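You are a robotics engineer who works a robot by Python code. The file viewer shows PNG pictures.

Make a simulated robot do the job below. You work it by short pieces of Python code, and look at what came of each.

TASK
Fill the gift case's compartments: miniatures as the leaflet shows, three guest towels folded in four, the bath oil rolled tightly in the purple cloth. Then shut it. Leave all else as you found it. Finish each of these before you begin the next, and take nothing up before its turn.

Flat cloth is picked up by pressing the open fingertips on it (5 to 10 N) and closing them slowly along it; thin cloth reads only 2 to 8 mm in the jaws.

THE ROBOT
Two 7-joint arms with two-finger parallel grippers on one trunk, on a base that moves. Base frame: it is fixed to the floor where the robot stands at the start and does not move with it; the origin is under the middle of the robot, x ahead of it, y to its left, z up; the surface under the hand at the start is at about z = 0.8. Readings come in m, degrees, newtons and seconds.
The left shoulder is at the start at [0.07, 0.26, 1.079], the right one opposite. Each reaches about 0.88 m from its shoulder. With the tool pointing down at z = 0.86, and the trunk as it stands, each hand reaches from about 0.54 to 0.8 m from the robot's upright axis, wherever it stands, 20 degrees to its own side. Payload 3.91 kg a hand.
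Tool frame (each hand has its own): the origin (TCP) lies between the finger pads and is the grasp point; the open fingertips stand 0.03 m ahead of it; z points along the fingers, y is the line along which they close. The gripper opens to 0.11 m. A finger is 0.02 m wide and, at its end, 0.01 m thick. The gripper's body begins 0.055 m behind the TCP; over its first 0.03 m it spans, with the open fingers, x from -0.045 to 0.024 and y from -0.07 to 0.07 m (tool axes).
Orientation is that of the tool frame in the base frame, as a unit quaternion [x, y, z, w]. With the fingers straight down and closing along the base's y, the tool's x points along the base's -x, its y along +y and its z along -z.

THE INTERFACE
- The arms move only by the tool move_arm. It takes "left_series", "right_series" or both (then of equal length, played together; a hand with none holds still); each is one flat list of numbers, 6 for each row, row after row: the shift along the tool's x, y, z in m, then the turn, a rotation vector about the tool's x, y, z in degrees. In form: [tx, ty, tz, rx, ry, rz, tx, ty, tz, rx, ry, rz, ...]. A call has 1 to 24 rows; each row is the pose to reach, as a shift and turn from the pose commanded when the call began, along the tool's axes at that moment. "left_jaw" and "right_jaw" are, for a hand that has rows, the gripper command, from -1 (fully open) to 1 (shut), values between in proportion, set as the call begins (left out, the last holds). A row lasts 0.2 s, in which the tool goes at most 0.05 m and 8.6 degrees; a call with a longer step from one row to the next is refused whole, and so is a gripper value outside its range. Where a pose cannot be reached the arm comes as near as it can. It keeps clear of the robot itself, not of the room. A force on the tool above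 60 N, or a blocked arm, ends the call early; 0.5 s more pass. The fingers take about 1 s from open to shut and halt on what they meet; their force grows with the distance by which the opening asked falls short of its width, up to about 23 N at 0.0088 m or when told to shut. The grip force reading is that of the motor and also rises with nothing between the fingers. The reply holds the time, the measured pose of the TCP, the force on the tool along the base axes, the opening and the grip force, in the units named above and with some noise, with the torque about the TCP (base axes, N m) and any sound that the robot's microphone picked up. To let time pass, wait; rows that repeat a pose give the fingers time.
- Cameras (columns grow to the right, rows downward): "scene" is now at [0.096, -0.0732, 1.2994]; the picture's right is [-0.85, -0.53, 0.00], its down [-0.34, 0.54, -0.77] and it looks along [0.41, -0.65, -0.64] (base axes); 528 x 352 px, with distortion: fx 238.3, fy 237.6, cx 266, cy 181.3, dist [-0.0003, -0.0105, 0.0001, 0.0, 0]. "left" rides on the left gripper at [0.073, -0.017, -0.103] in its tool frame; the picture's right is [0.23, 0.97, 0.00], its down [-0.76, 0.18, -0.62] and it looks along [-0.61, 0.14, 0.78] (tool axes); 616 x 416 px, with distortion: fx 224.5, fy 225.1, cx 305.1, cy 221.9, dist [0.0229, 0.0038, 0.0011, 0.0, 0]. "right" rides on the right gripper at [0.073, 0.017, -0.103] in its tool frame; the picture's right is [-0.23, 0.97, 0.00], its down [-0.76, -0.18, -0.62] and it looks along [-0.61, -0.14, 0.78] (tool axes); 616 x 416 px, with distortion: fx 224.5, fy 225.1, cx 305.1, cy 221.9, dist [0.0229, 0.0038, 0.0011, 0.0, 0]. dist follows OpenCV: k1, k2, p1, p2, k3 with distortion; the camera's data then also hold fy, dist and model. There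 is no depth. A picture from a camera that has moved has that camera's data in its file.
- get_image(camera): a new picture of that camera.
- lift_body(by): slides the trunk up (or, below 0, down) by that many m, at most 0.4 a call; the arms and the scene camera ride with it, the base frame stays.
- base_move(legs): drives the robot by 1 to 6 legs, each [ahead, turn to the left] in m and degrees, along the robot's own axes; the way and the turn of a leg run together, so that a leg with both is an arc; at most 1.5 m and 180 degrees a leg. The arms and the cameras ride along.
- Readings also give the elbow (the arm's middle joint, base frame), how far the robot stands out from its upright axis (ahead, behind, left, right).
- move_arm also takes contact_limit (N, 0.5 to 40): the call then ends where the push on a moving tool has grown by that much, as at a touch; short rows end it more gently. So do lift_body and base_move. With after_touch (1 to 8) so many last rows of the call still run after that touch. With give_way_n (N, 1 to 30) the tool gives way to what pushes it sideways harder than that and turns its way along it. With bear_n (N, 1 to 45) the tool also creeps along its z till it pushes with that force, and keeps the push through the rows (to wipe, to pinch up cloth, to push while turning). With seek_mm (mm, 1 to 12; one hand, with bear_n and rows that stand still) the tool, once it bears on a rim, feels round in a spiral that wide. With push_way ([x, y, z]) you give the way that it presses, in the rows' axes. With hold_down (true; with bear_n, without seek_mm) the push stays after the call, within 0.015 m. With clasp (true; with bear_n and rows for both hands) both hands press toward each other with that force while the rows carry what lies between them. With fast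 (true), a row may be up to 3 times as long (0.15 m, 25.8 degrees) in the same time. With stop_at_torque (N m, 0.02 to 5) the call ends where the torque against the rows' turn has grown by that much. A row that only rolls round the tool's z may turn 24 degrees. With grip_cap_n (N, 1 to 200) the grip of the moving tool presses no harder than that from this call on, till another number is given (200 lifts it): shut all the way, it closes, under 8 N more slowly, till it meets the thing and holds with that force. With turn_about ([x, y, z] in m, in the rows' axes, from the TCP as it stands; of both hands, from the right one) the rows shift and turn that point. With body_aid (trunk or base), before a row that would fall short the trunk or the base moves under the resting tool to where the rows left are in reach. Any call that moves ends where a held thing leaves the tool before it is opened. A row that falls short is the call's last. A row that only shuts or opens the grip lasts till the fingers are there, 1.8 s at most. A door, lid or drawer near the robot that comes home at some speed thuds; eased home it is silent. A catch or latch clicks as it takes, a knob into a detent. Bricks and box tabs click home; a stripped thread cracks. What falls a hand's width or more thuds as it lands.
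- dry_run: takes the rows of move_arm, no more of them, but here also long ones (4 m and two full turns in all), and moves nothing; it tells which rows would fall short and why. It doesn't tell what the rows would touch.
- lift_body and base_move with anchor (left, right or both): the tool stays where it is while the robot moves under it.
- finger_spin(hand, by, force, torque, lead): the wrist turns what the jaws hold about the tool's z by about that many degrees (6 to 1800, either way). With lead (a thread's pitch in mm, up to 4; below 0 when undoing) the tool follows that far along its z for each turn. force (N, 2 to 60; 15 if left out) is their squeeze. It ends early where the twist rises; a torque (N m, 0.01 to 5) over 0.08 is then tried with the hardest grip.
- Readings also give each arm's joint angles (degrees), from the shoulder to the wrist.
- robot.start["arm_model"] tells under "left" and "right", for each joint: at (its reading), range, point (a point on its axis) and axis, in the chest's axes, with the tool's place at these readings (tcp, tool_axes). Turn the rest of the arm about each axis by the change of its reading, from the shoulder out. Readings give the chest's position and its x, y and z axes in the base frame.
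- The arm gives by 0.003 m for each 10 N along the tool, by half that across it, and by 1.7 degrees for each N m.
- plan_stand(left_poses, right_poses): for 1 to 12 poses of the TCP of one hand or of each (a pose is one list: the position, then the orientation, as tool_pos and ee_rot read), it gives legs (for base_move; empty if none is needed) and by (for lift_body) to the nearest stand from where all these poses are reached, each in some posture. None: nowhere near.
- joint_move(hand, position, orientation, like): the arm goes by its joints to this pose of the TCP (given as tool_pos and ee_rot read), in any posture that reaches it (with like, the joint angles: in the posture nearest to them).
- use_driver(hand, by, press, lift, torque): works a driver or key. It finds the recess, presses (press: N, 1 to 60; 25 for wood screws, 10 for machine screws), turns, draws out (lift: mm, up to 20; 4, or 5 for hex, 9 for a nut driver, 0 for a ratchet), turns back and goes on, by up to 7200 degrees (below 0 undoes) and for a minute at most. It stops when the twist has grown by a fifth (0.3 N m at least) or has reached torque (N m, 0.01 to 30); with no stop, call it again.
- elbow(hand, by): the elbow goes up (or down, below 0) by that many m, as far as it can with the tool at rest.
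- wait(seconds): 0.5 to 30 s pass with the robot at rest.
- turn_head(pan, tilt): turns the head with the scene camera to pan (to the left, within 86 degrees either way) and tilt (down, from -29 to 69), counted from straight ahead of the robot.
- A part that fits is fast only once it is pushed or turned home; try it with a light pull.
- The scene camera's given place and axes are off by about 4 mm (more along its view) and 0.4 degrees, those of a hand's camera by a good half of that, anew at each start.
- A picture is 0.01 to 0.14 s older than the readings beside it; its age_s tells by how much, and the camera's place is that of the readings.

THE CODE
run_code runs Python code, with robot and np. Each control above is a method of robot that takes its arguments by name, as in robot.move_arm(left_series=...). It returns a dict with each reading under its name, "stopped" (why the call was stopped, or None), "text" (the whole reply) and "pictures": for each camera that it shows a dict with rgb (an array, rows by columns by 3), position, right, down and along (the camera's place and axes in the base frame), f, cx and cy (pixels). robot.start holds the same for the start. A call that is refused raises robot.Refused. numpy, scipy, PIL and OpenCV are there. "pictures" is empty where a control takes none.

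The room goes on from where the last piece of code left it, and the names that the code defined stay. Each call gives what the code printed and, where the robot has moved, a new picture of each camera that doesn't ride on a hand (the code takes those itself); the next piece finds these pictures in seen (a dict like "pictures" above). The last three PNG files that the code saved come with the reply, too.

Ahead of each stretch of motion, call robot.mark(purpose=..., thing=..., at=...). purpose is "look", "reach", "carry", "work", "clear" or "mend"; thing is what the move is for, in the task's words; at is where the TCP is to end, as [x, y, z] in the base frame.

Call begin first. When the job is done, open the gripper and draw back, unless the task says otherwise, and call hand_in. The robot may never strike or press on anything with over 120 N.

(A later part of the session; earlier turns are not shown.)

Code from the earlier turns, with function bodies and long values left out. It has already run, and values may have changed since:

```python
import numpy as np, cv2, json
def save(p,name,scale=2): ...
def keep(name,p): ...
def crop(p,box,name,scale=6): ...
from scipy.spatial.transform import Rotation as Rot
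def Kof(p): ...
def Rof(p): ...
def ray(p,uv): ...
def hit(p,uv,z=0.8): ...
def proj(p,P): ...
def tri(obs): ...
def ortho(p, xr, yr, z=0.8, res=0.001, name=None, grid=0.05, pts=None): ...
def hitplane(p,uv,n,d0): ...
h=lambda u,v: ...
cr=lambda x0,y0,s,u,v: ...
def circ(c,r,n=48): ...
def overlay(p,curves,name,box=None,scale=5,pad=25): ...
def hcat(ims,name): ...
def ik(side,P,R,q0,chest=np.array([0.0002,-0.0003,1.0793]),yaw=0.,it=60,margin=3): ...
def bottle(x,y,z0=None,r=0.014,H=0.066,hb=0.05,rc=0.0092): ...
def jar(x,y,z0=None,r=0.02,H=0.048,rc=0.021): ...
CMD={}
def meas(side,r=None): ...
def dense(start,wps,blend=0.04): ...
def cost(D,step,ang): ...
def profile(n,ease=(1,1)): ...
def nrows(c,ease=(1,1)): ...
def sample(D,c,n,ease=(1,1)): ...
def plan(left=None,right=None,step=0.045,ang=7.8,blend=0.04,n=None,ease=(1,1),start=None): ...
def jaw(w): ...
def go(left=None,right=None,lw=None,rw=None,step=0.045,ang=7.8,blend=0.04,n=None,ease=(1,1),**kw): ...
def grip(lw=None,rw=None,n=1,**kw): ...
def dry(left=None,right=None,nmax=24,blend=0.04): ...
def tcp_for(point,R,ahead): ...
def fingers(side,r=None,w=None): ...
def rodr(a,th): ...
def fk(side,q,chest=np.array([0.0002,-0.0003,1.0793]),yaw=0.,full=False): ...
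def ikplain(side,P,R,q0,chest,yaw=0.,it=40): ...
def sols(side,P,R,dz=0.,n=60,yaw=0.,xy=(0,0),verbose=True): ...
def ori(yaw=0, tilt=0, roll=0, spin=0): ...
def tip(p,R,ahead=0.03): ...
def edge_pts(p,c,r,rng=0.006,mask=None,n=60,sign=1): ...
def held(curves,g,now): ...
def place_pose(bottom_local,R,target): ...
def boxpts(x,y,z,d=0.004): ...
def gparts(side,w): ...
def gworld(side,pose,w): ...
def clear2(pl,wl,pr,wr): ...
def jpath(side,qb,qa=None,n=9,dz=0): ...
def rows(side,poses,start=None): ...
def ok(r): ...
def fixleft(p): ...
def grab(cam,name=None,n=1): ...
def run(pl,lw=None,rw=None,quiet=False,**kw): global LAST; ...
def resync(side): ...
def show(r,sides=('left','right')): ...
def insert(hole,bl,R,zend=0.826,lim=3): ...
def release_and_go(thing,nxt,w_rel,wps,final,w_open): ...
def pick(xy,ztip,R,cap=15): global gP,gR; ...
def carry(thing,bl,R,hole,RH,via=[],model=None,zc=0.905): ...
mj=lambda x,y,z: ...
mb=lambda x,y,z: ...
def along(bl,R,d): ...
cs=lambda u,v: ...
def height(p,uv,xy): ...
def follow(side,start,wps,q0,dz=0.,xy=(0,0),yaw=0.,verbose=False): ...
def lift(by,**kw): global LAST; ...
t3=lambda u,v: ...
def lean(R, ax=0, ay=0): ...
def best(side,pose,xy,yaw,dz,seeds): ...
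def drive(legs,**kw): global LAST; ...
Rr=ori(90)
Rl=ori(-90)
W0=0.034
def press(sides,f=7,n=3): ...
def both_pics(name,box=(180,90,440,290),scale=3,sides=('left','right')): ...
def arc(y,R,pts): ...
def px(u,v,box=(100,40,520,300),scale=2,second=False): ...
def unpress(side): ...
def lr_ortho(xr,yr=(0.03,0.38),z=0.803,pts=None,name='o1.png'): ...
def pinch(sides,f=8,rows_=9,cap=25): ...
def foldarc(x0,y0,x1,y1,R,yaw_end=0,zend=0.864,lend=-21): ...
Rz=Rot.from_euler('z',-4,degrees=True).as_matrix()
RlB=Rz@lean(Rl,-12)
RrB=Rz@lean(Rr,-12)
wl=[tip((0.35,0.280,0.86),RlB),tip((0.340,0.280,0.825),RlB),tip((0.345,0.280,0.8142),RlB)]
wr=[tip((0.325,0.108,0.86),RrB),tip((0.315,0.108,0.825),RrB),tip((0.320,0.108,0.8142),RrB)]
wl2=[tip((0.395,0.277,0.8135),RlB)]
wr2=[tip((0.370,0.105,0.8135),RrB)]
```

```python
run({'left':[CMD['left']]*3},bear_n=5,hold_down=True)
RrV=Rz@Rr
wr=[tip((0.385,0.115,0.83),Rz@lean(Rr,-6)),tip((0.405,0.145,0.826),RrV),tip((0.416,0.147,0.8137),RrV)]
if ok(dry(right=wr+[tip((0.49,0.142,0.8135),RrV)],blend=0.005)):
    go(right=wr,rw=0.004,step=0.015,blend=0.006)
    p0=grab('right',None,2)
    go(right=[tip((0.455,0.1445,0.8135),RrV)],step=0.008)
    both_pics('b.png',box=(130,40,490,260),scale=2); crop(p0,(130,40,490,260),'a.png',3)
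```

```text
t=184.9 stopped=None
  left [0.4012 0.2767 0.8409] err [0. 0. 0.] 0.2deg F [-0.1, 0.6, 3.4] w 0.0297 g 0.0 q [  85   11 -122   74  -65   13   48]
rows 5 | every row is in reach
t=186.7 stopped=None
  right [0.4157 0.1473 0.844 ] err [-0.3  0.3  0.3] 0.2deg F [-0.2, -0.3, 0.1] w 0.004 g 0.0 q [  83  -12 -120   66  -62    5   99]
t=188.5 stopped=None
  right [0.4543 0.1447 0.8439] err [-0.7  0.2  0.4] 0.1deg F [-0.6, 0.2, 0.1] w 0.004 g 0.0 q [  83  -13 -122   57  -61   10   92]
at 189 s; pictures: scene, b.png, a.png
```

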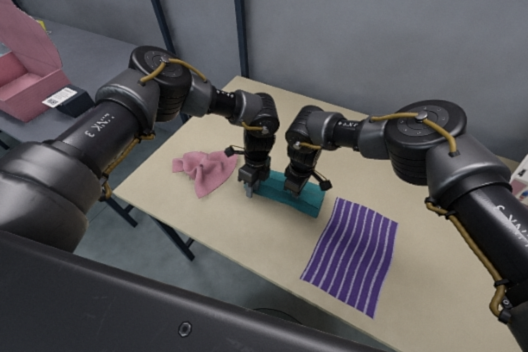

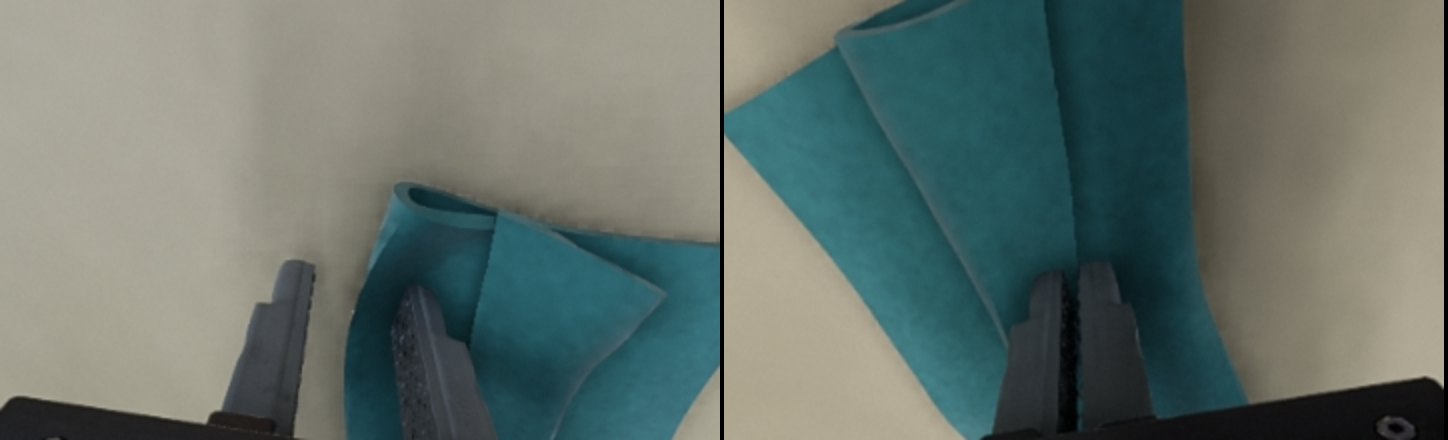

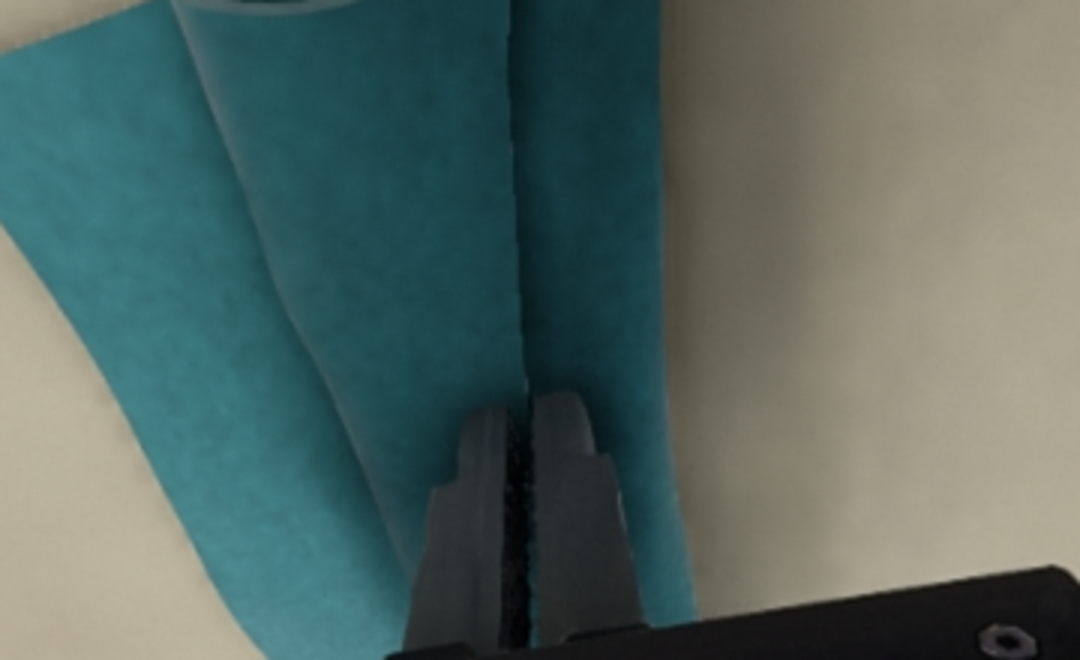

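```python
pR_=grab('right',None,2); pL_=grab('left',None,2)
kw=dict(xr=(0.33,0.58),yr=(0.02,0.36),z=0.81,res=0.0006,name='t.png',grid=0.02)
hcat([ortho(pL_,**kw),ortho(p0,**kw),ortho(pR_,**kw)],'t.png')
s=grab('scene',None,4); crop(s,(210,140,350,240),'c.png',8)
```

```text
at 189 s; pictures: t.png, c.png
```

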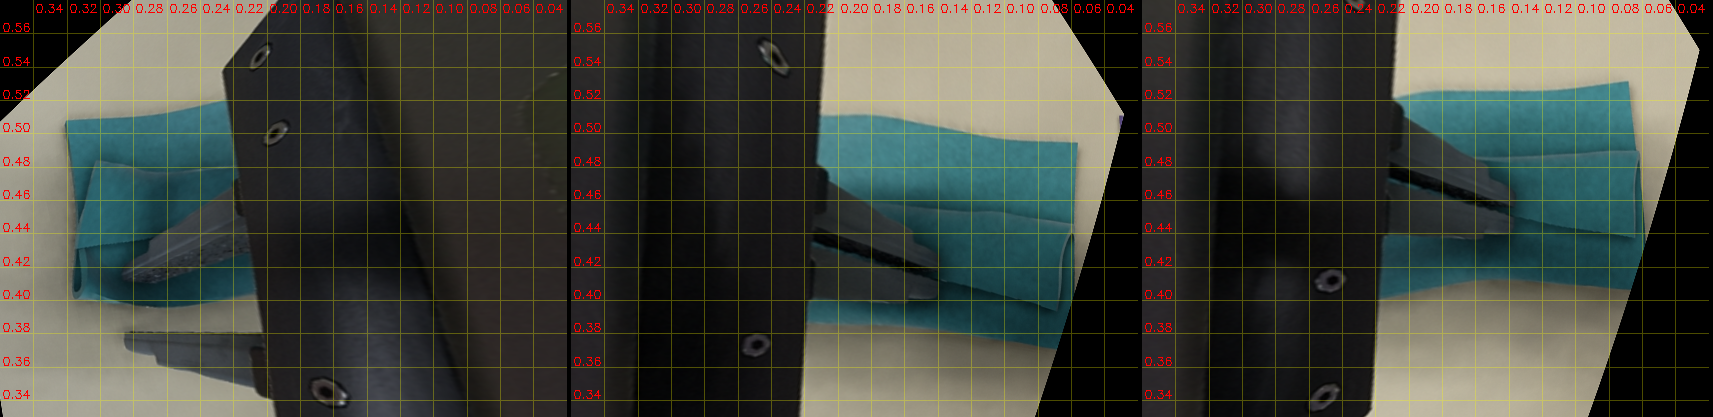

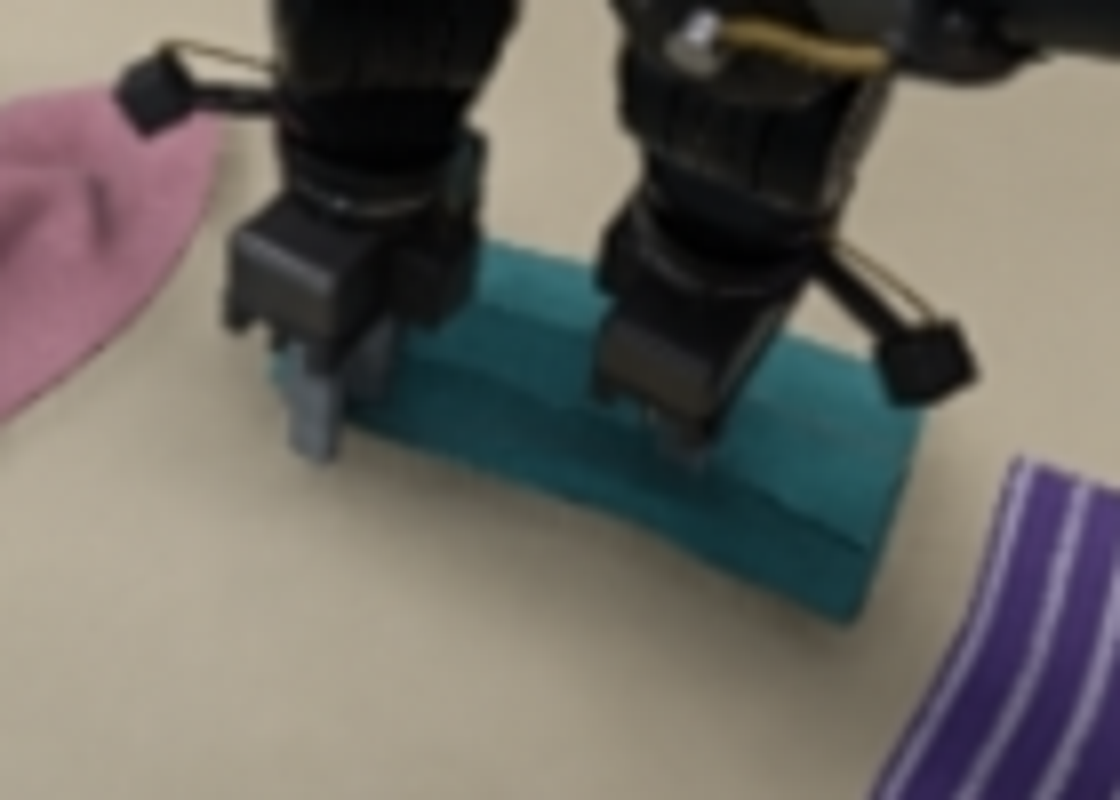

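```python
resync('left'); resync('right')
RT=ori(180)
pl_=np.array([0.497,0.290]); pr=np.array([0.517,0.101])
P,R=CMD['left']; wl=[(P+[0,0.002,0.03],R),tip((0.47,0.30,0.865),ori(-150)),tip((*pl_,0.835),RT)]
P,R=CMD['right']; wr=[(P+[0,-0.002,0.03],R),tip((0.50,0.10,0.865),ori(150)),tip((*pr,0.835),RT)]
if ok(dry(left=wl+[tip((*pl_,0.803),RT),tip((0.47,0.28,1.05),RT),tip((0.33,0.28,0.90),RT),tip((0.45,0.28,0.812),RT)],right=wr+[tip((*pr,0.803),RT),tip((0.47,0.11,1.05),RT),tip((0.33,0.11,0.90),RT),tip((0.45,0.11,0.812),RT)],blend=0.01)):
    robot.mark(purpose='mend',thing='teal guest towel',at=list(tip((*pr,0.803),RT)[0]))
    go(left=wl,right=wr,lw=W0,rw=W0,blend=0.02)
    lr_ortho((0.35,0.58),yr=(0.02,0.37),z=0.804,pts=[pl_,pr])
```

```text
rows 28 | every row is in reach
t=191.7 stopped=None
  left [0.4964 0.2906 0.8627] err [-0.6  0.6 -2.3] 0.4deg F [0.0, -0.4, -0.1] w 0.0347 g 0.0 q [  88    7 -127   61  -56   16  -44]
  right [0.5178 0.1009 0.8646] err [ 0.8 -0.1 -0.4] 0.3deg F [0.1, 0.0, -0.4] w 0.034 g 0.2 q [  87   -9 -128   54  -57   18   -8]
at 192 s; pictures: scene, o1.png
```

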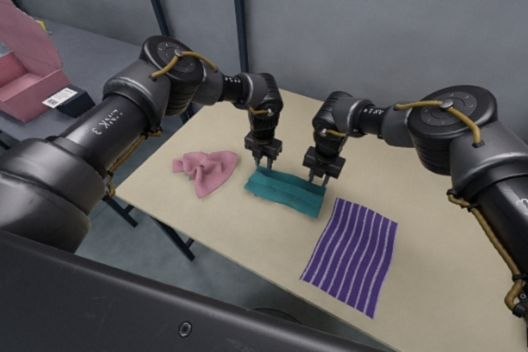

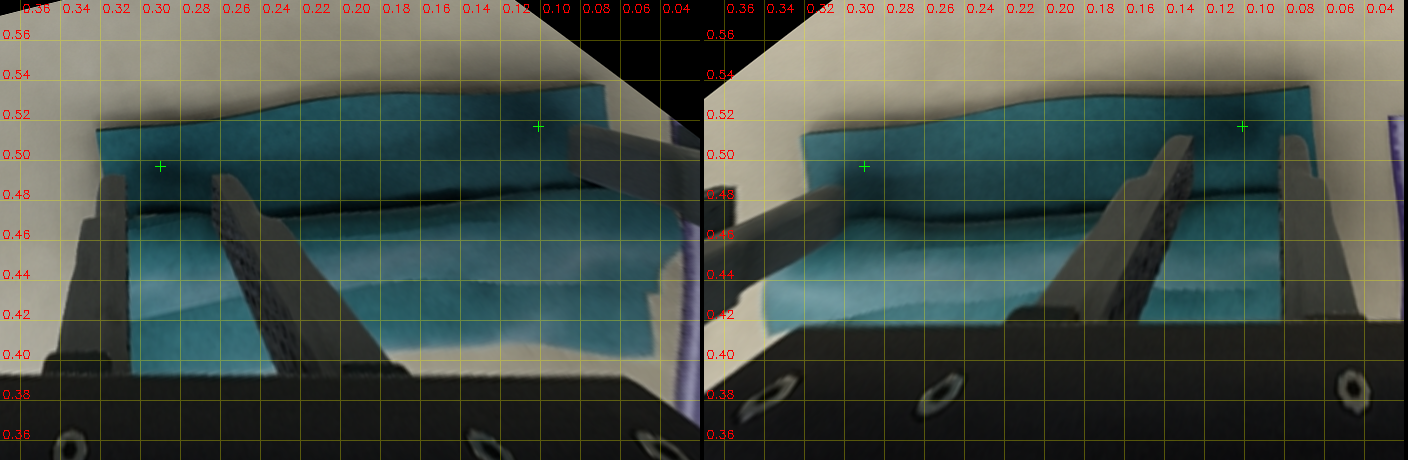

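```python
resync('left')
pl_=np.array([0.504,0.291]); pr=np.array([0.521,0.097])
go(left=[tip((*pl_,0.806),RT)],right=[tip((*pr,0.806),RT)],step=0.015,quiet=True)
press(('left','right'),f=8)
N=8
pl={'left':[(CMD['left'][0]+[0,-0.011*min(1,(i+1)/6),0],RT) for i in range(N)],'right':[(CMD['right'][0]+[0,0.011*min(1,(i+1)/6),0],RT) for i in range(N)]}
run(pl,lw=0,rw=0,bear_n=8,grip_cap_n=22)
for s in('left','right'): unpress(s)
both_pics('b.png',box=(180,70,440,230),scale=3)
```

```text
t=193.4 stopped=None
  left [0.5037 0.2903 0.8335] err [0. 0. 0.] 0.4deg F [0.5, 1.0, 7.2] w 0.0343 g 0.2 q [  83    5 -126   52  -56   15  -49]
  right [0.5215 0.0969 0.8336] err [0. 0. 0.] 0.3deg F [-0.1, -0.8, 5.8] w 0.034 g 0.1 q [  81  -10 -126   45  -58   16  -14]
t=195.2 stopped=None
  left [0.504  0.2795 0.8341] err [0. 0. 0.] 0.4deg F [-0.1, 0.7, 7.8] w 0.0046 g 23.1 q [  83    3 -125   51  -57   16  -48]
  right [0.5215 0.1065 0.8335] err [0. 0. 0.] 0.4deg F [-0.1, -2.5, 8.6] w 0.0059 g 2.2 q [  81  -13 -127   40  -59   19  -15]
at 195 s; pictures: scene, b.png
```

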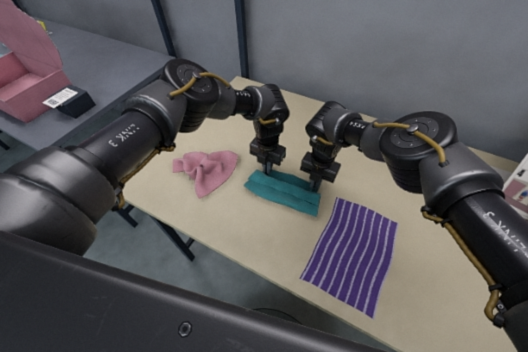

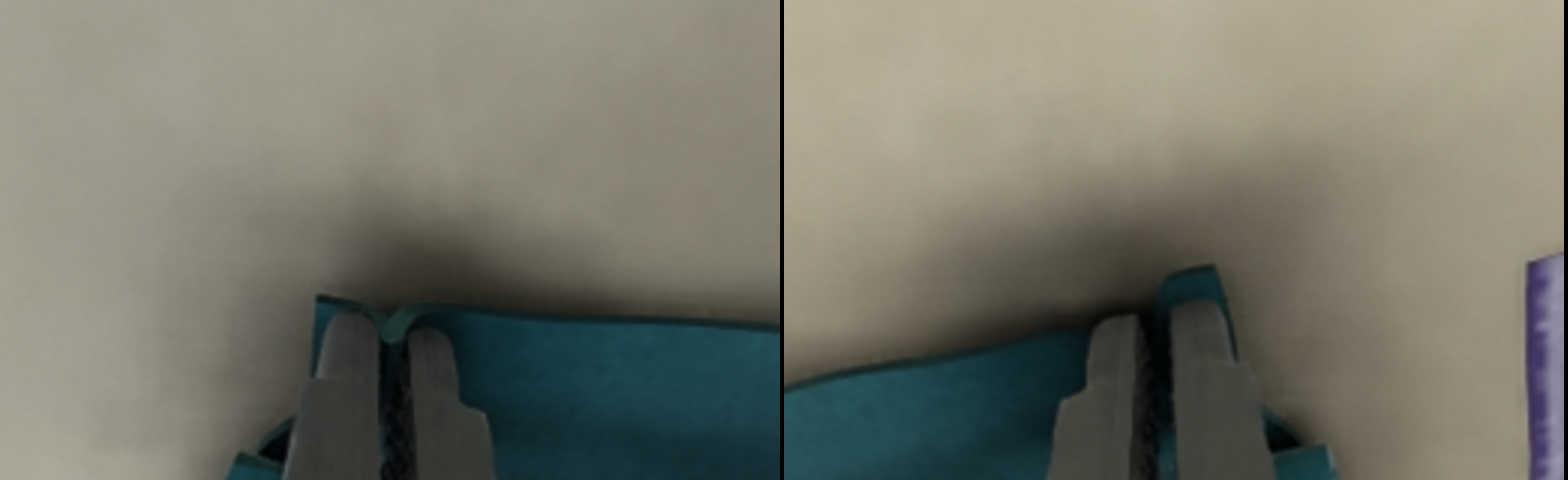

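```python
grip(rw=0.0,grip_cap_n=24)
xl,yl=CMD['left'][0][:2]; xr,yr=CMD['right'][0][:2]
go(left=[tip((xl-0.004,yl,0.83),RT),tip((xl-0.02,yl,0.87),RT)],right=[tip((xr-0.006,yr,0.83),RT),tip((xr-0.03,yr,0.87),RT)],step=0.02,blend=0.01)
both_pics('b.png',box=(100,40,520,300),scale=2)
s=grab('scene',None,3); crop(s,(210,130,350,230),'c.png',7)
```

```text
t=195.5 stopped=None
  right [0.5214 0.1065 0.8335] err [-0.1  0.   2.6] 0.4deg F [-0.2, -2.5, 8.4] w 0.0059 g 2.1 q [  81  -13 -127   40  -59   19  -15]
t=197.1 stopped=None
  left [0.4842 0.2801 0.898 ] err [ 0.2  0.6 -2. ] 0.3deg F [0.0, 0.0, 0.1] w 0.0046 g 22.6 q [  91   10 -120   68  -62   11  -42]
  right [0.4914 0.1077 0.899 ] err [-0.1  1.2 -1. ] 0.3deg F [-0.3, 0.0, -0.4] w 0.0026 g 22.9 q [  89   -6 -117   62  -65   11   -6]
at 198 s; pictures: scene, b.png, c.png
```

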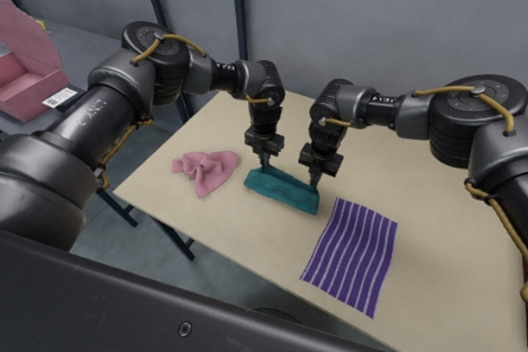

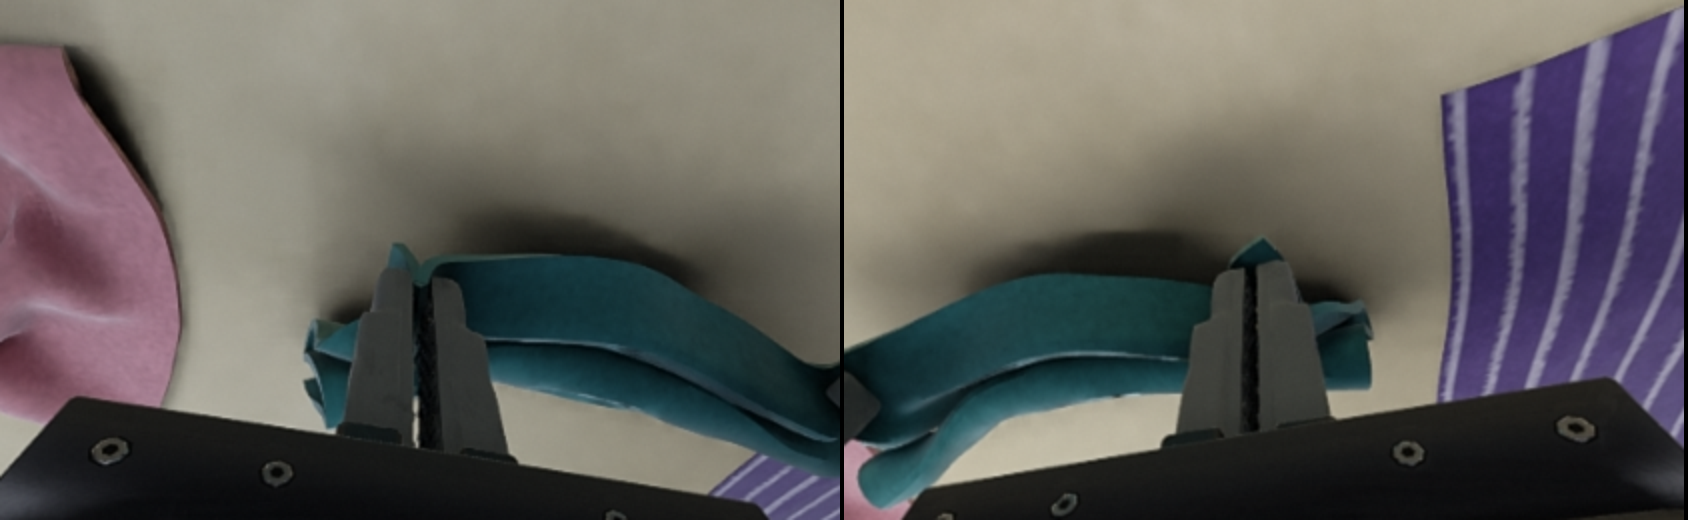

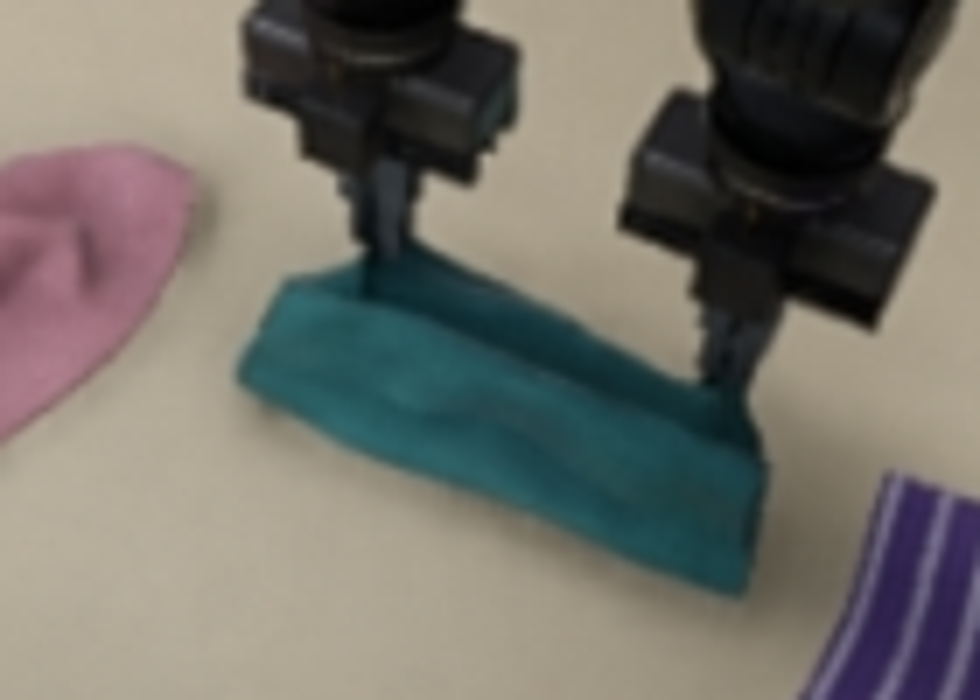

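```python
resync('left'); resync('right')
yl2,yr2=0.290,0.108
wl=[tip((0.46,yl2-0.004,0.94),RT),tip((0.475,yl2,1.065),RT)]; wr=[tip((0.46,yr2,0.94),RT),tip((0.475,yr2,1.065),RT)]
if ok(dry(left=wl,right=wr)):
    go(left=wl,right=wr,step=0.03)
    both_pics('b.png',box=(100,40,520,300),scale=2)
    s=grab('scene',None,3); crop(s,(200,80,370,230),'c.png',6)
```

```text
rows 6 | every row is in reach
t=200.1 stopped=None
  left [0.4749 0.2889 1.0948] err [-0.1 -1.1 -0.2] 0.4deg F [-0.8, -1.2, -0.1] w 0.0046 g 23.5 q [ 112   14 -117   80  -72   25  -39]
  right [0.475  0.1088 1.0947] err [ 0.   0.8 -0.3] 0.3deg F [0.1, 1.0, -0.5] w 0.0026 g 22.8 q [ 112   -3 -113   77  -71   27    4]
at 204 s; pictures: scene, b.png, c.png
```

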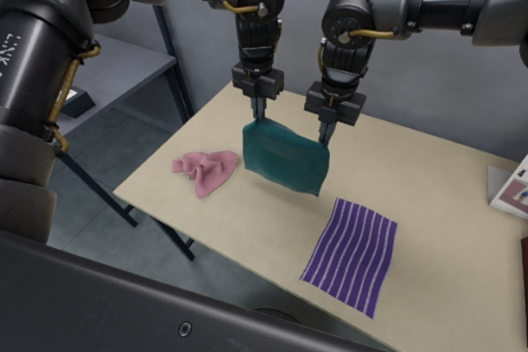

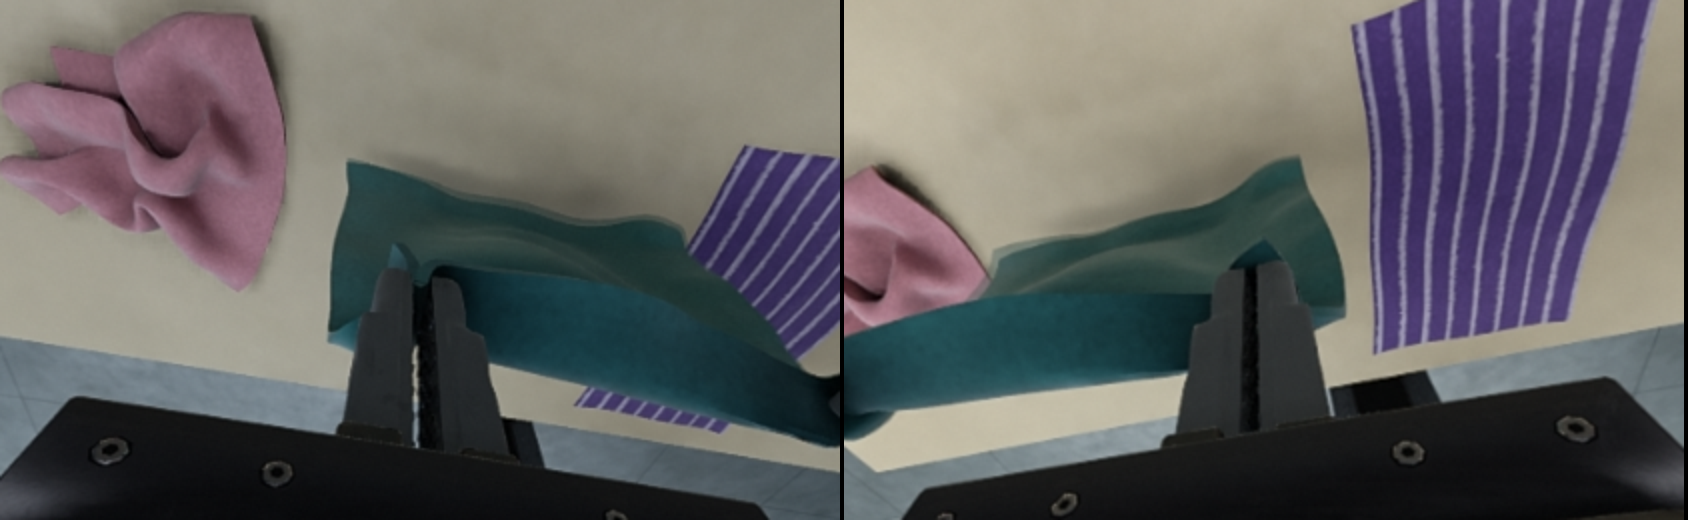

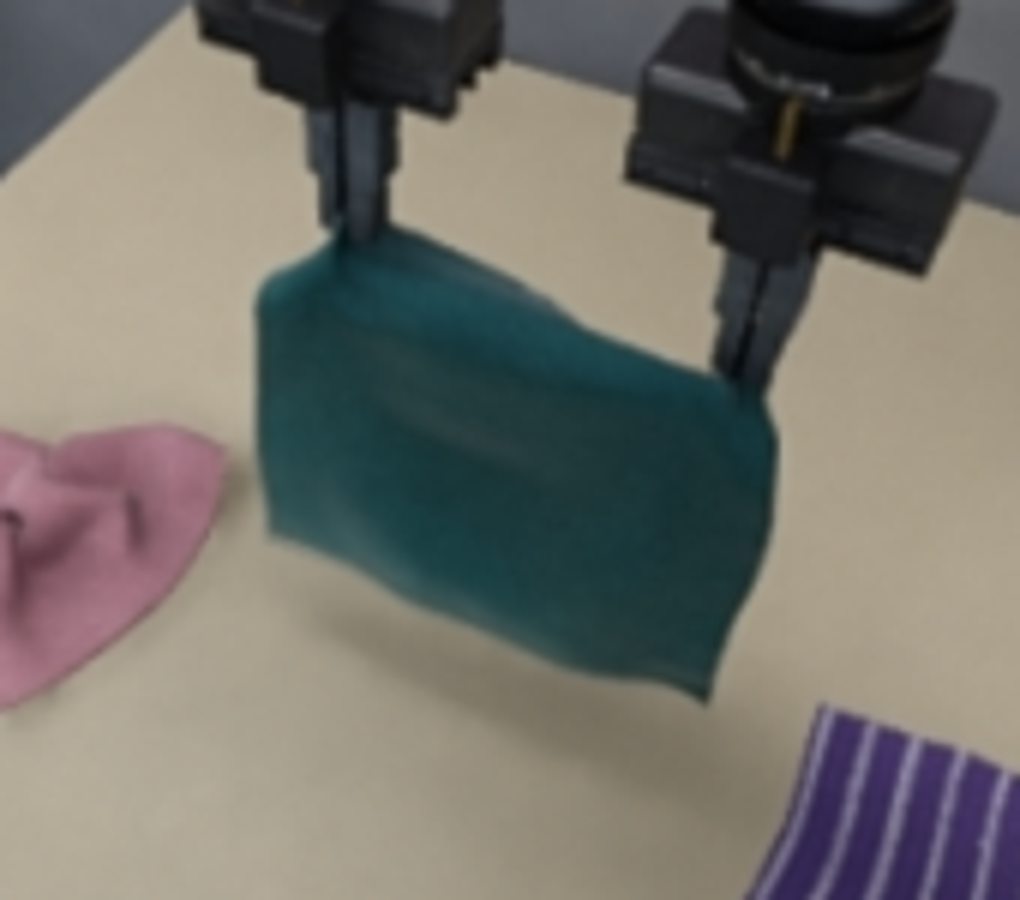

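```python
pL_=grab('left',None,1); pR_=grab('right',None,1)
print(tri([(pL_,px(348,160)),(s,cr(200,80,6,272,533))]),tri([(pR_,px(1299,156,second=True)),(s,cr(200,80,6,708,702))]))
robot.mark(purpose='work',thing='teal guest towel',at=[0.44,yr2,0.845])
D=[(0.465,1.052),(0.43,1.018),(0.335,0.92),(0.325,0.905)]
wl=[tip((x,yl2,z),RT) for x,z in D]; wr=[tip((x,yr2,z),RT) for x,z in D]
if ok(dry(left=wl,right=wr,blend=0.01)):
    go(left=wl,right=wr,step=0.022,blend=0.01)
    lr_ortho((0.25,0.52),yr=(0.02,0.37),z=0.804)
    s=grab('scene',None,3); crop(s,(200,120,370,260),'c.png',6)
```

```text
(array([0.4518, 0.3349, 0.841 ]), [0.0022, 0.0022]) (array([0.4576, 0.0792, 0.8477]), [0.0002, 0.0002])
rows 7 | every row is in reach
t=206.5 stopped=None
  left [0.3247 0.2896 0.9347] err [-0.3 -0.4 -0.3] 0.3deg F [-0.2, -2.0, -0.2] w 0.0046 g 22.9 q [  98   27 -119  115  -64   -4  -18]
  right [0.3247 0.1083 0.9342] err [-0.3  0.3 -0.8] 0.3deg F [-0.1, 1.7, -0.5] w 0.0026 g 23.0 q [  96   -7 -114  102  -65    1   31]
at 207 s; pictures: scene, o1.png, c.png
```

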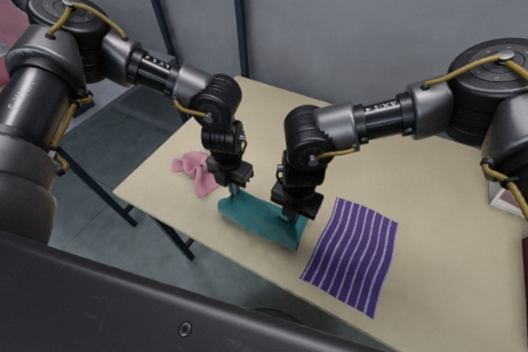

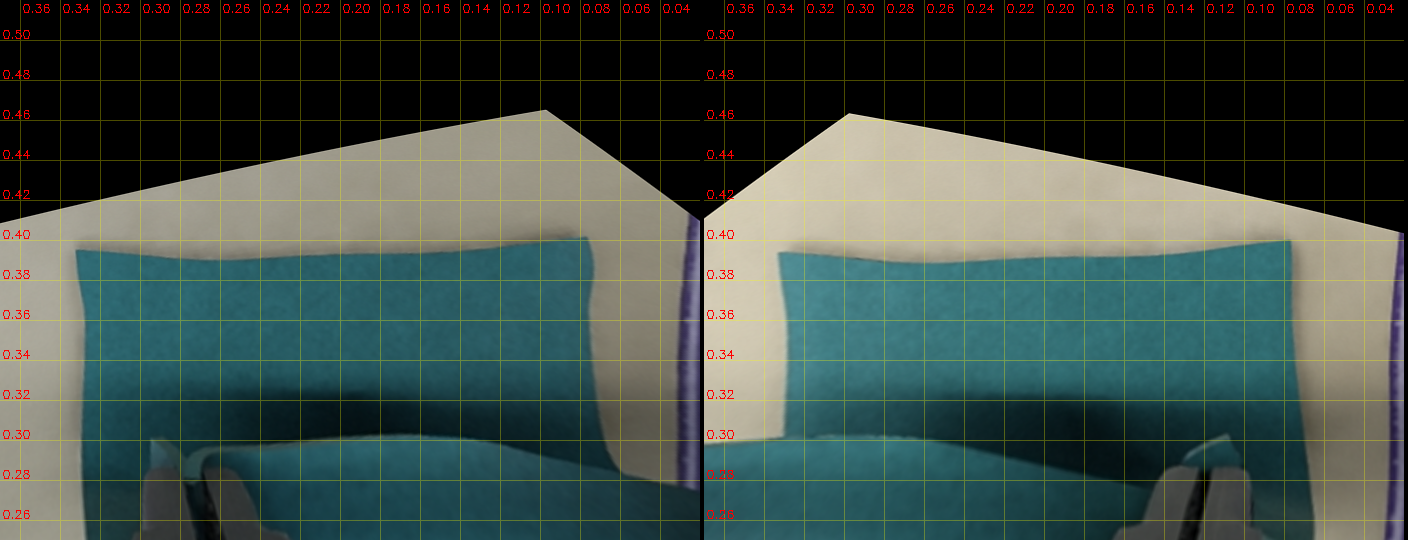

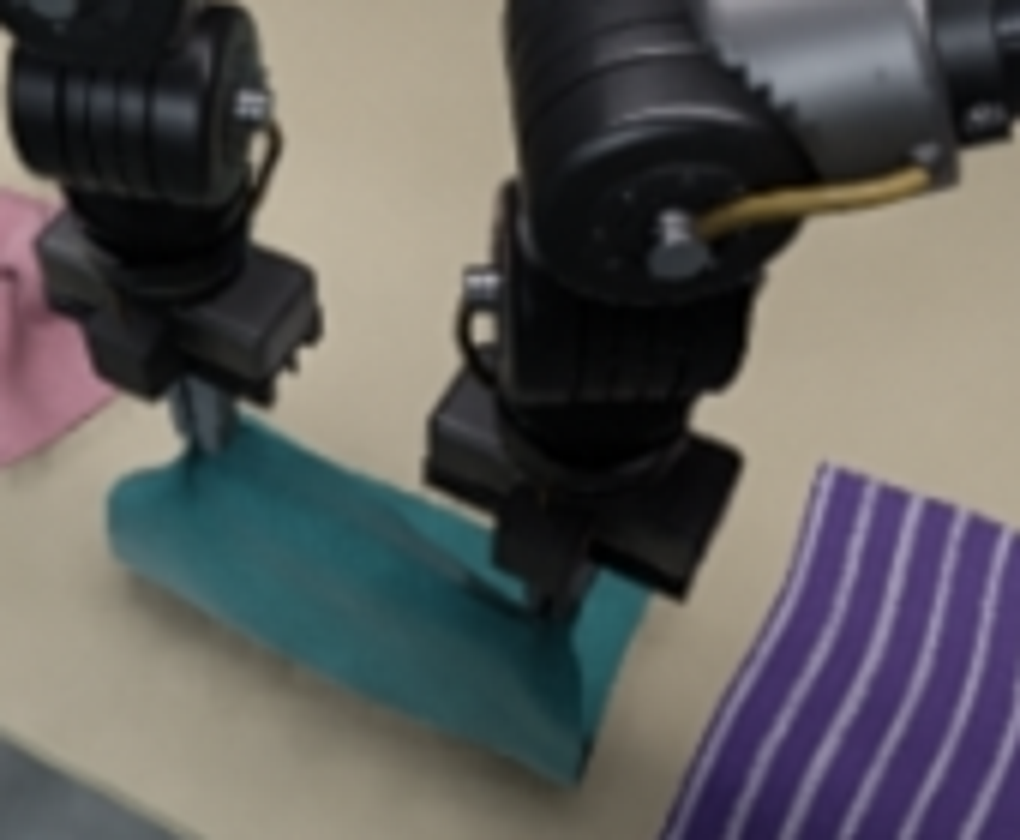

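```python
D=[(0.345,0.872),(0.367,0.838),(0.376,0.819)]
wl=[tip((x,0.2935,z),RT) for x,z in D]; wr=[tip((x+0.005,0.114,z),RT) for x,z in D]
go(left=wl,right=wr,step=0.015,blend=0.015)
lr_ortho((0.25,0.46),yr=(0.02,0.37),z=0.806)
both_pics('b.png',box=(100,40,520,300),scale=2)
s=grab('scene',None,3); crop(s,(200,140,370,260),'c.png',6)
```

```text
t=209.1 stopped=None
  left [0.3758 0.2933 0.8484] err [-0.2 -0.2 -0.6] 0.4deg F [-0.6, -1.0, 0.5] w 0.0046 g 22.9 q [  88   21 -122   95  -57   -5  -31]
  right [0.3813 0.1142 0.8484] err [ 0.3  0.2 -0.6] 0.3deg F [0.1, 0.5, 0.0] w 0.0026 g 22.9 q [  86   -8 -122   83  -59    0   15]
at 209 s; pictures: scene, o1.png, b.png, c.png
```

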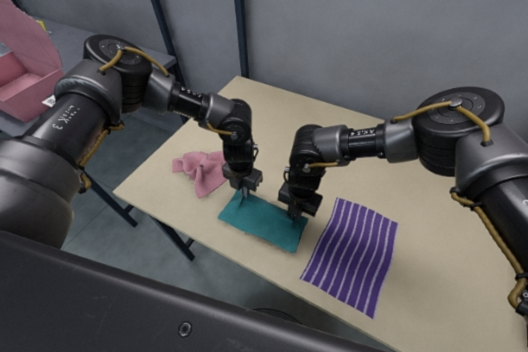

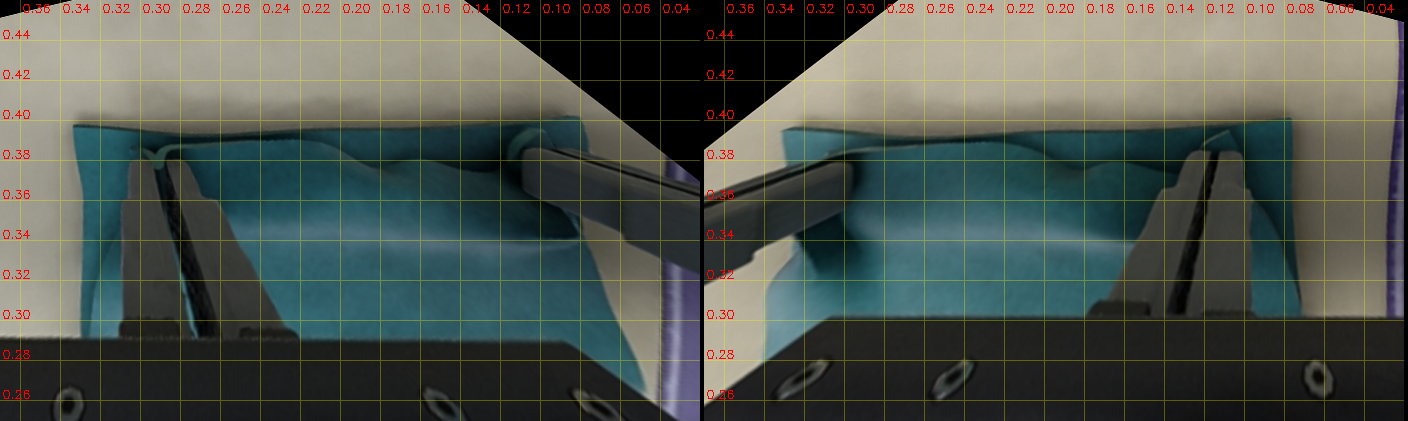

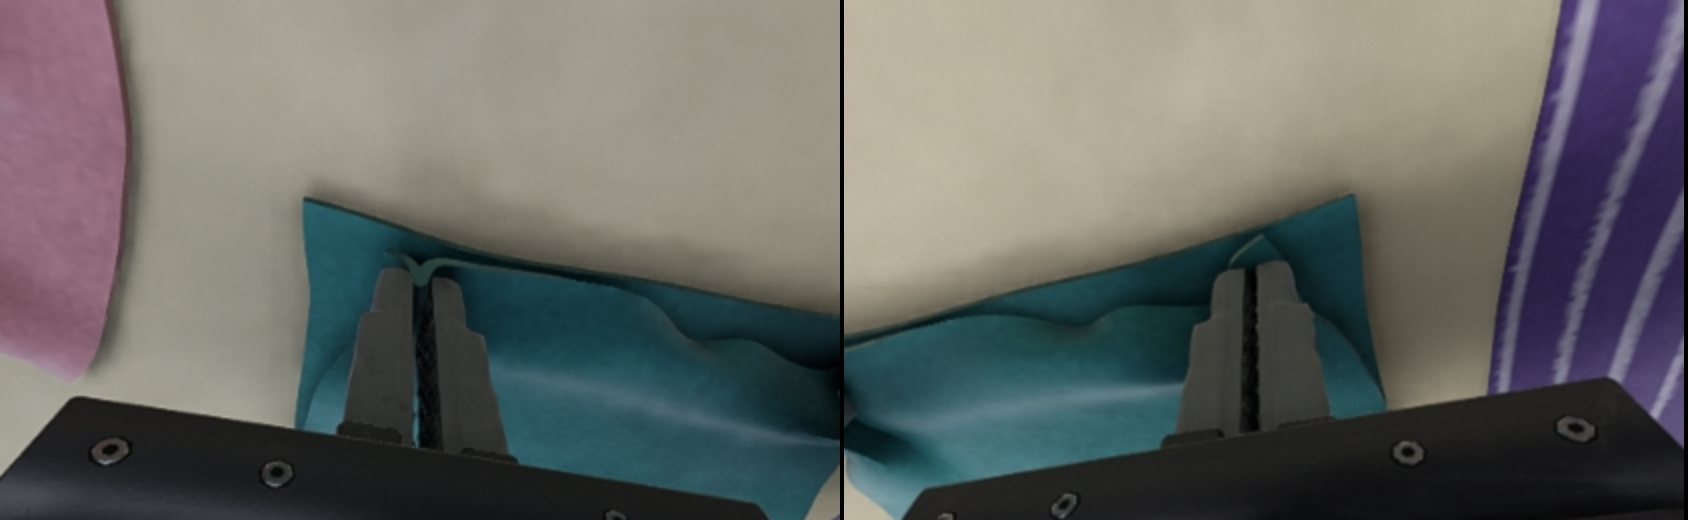

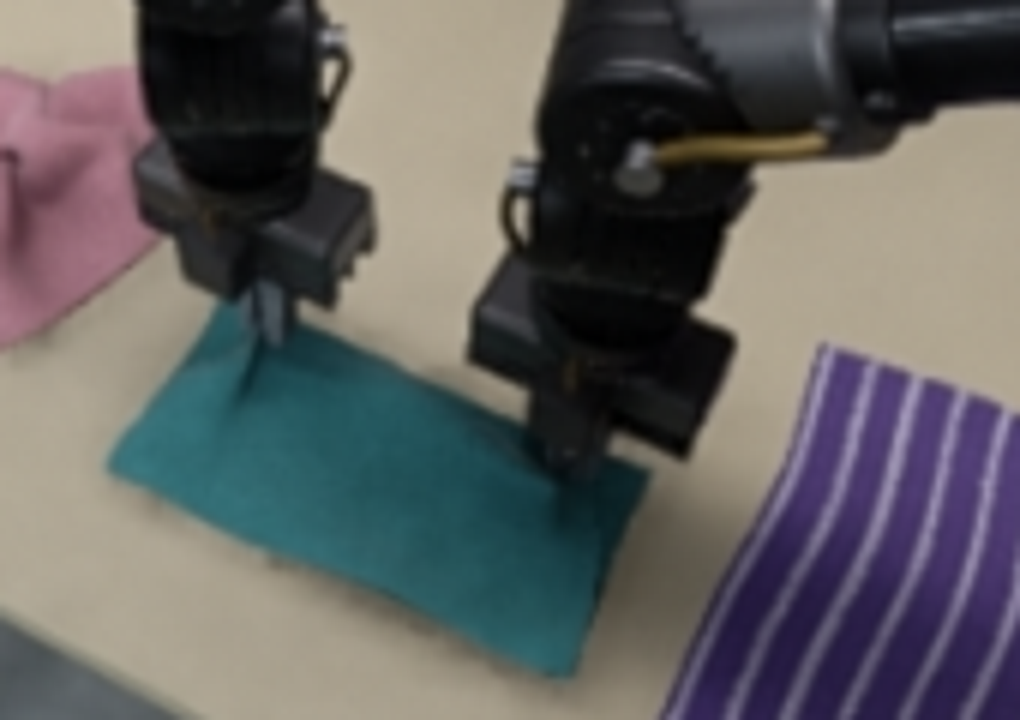

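```python
robot.mark(purpose='clear',thing='teal guest towel',at=[0.38,0.114,0.89])
go(left=[tip((0.379,0.296,0.824),RT)],right=[tip((0.384,0.111,0.824),RT)],lw=0.034,rw=0.034,n=4,quiet=True)
wl=[tip((0.385,0.30,0.87),RT),(np.array([0.42,0.46,1.0]),ori(-150))]
wr=[tip((0.388,0.112,0.865),RT),tip((0.34,0.20,0.865),RT)]
if ok(dry(left=wl,right=wr+[tip((0.335,0.203,0.806),RT)],blend=0.02)):
    robot.mark(purpose='reach',thing='teal guest towel',at=[0.335,0.203,0.837])
    go(left=wl,right=wr,rw=0.044,blend=0.02)
p=grab('right','r20',3); s=grab('scene',None,3)
ortho(p,(0.22,0.44),(0.03,0.38),z=0.807,res=0.0004,name='t.png',grid=0.02); save(p,'b.png'); crop(s,(200,140,370,260),'a.png',6)
```

```text
rows 7 | every row is in reach
t=211.9 stopped=None
  left [0.42   0.4599 0.9997] err [ 0.  -0.1 -0.3] 0.1deg F [-0.2, -0.8, 0.0] w 0.0337 g 0.1 q [ 103   36 -120   84  -69   13  -26]
  right [0.3395 0.2005 0.8942] err [-0.5  0.5 -0.8] 0.4deg F [0.1, 0.0, -0.4] w 0.0436 g 0.1 q [  89  -20 -117   73  -65    6   18]
at 212 s; pictures: scene, t.png, b.png, a.png
```

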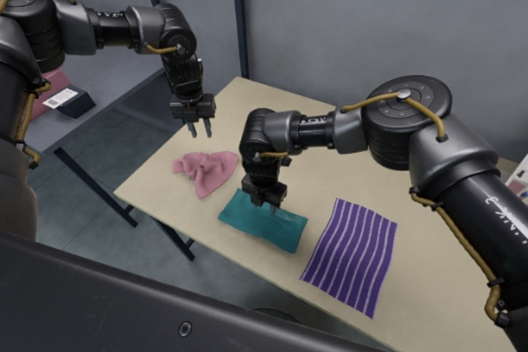

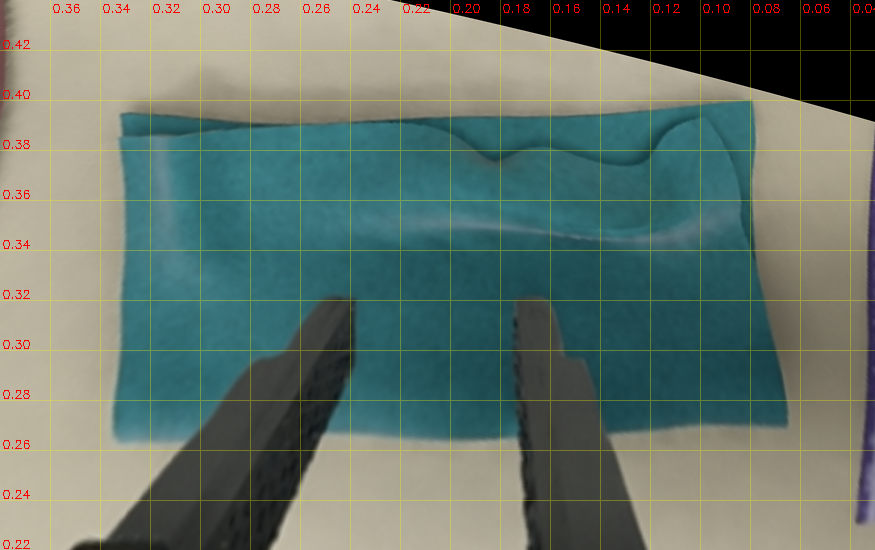

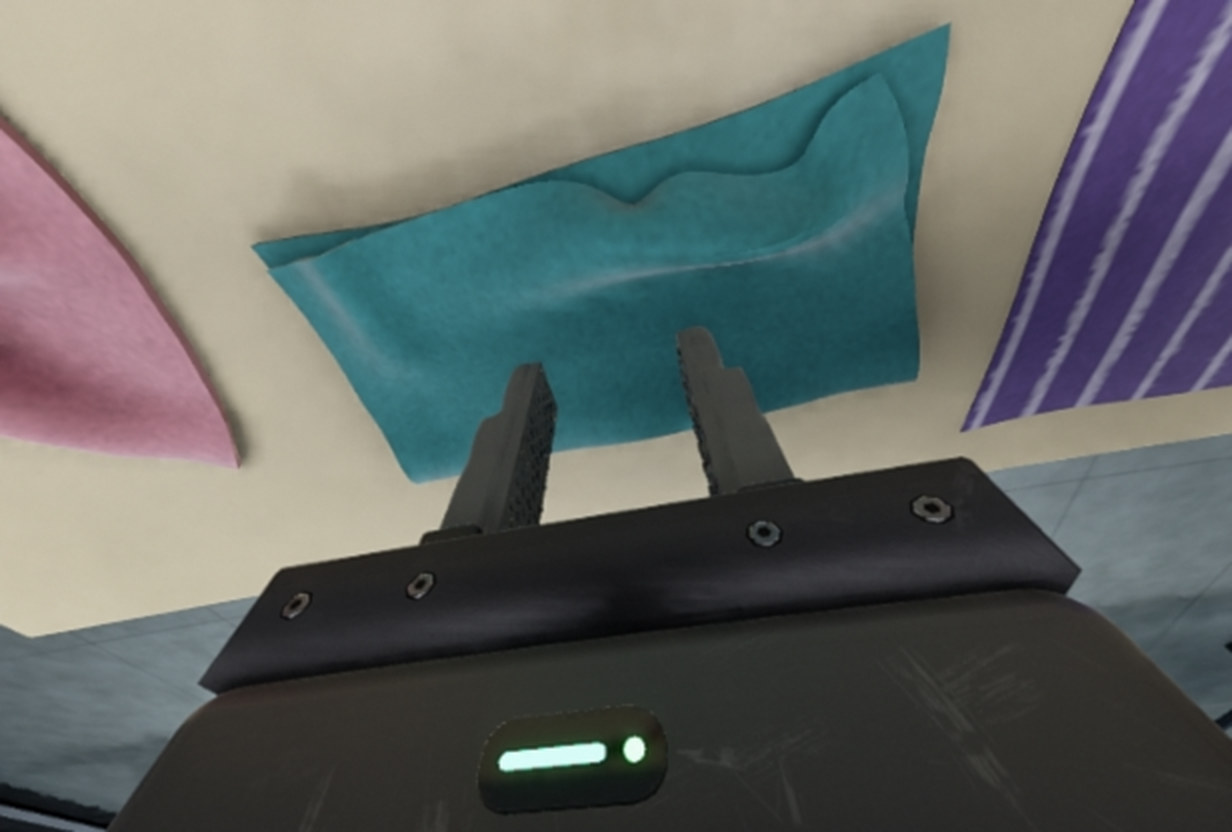

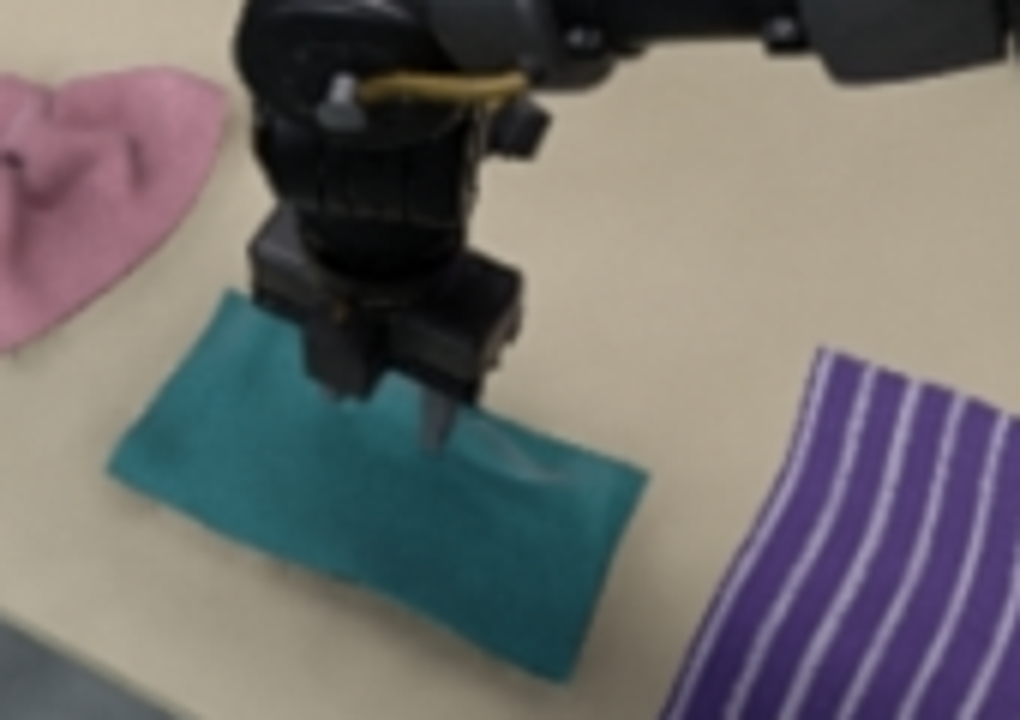

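```python
C=np.array([0.329,0.2025]); Rm_=ori(180)
go(right=[tip((*C,0.811),Rm_)],step=0.02,quiet=True)
robot.mark(purpose='work',thing='teal guest towel',at=list(tip((*C,0.806),Rm_)[0]))
pinch(('right',),f=9,cap=25)
p1=grab('right',None,2); crop(p1,(60,0,560,260),'a.png',3)
```

```text
t=214.2 stopped=None
  right [0.3291 0.2026 0.8365] err [0. 0. 0.] 0.3deg F [-0.8, -1.4, 7.3] w 0.0436 g 0.1 q [  81  -22 -120   67  -63    2   15]
t=217.4 stopped=None
  right [0.3292 0.2028 0.8367] err [0. 0. 0.] 0.2deg F [0.3, 0.9, 9.8] w 0.0109 g 20.9 q [  81  -22 -120   67  -63    2   15]
at 217 s; pictures: scene, a.png
```

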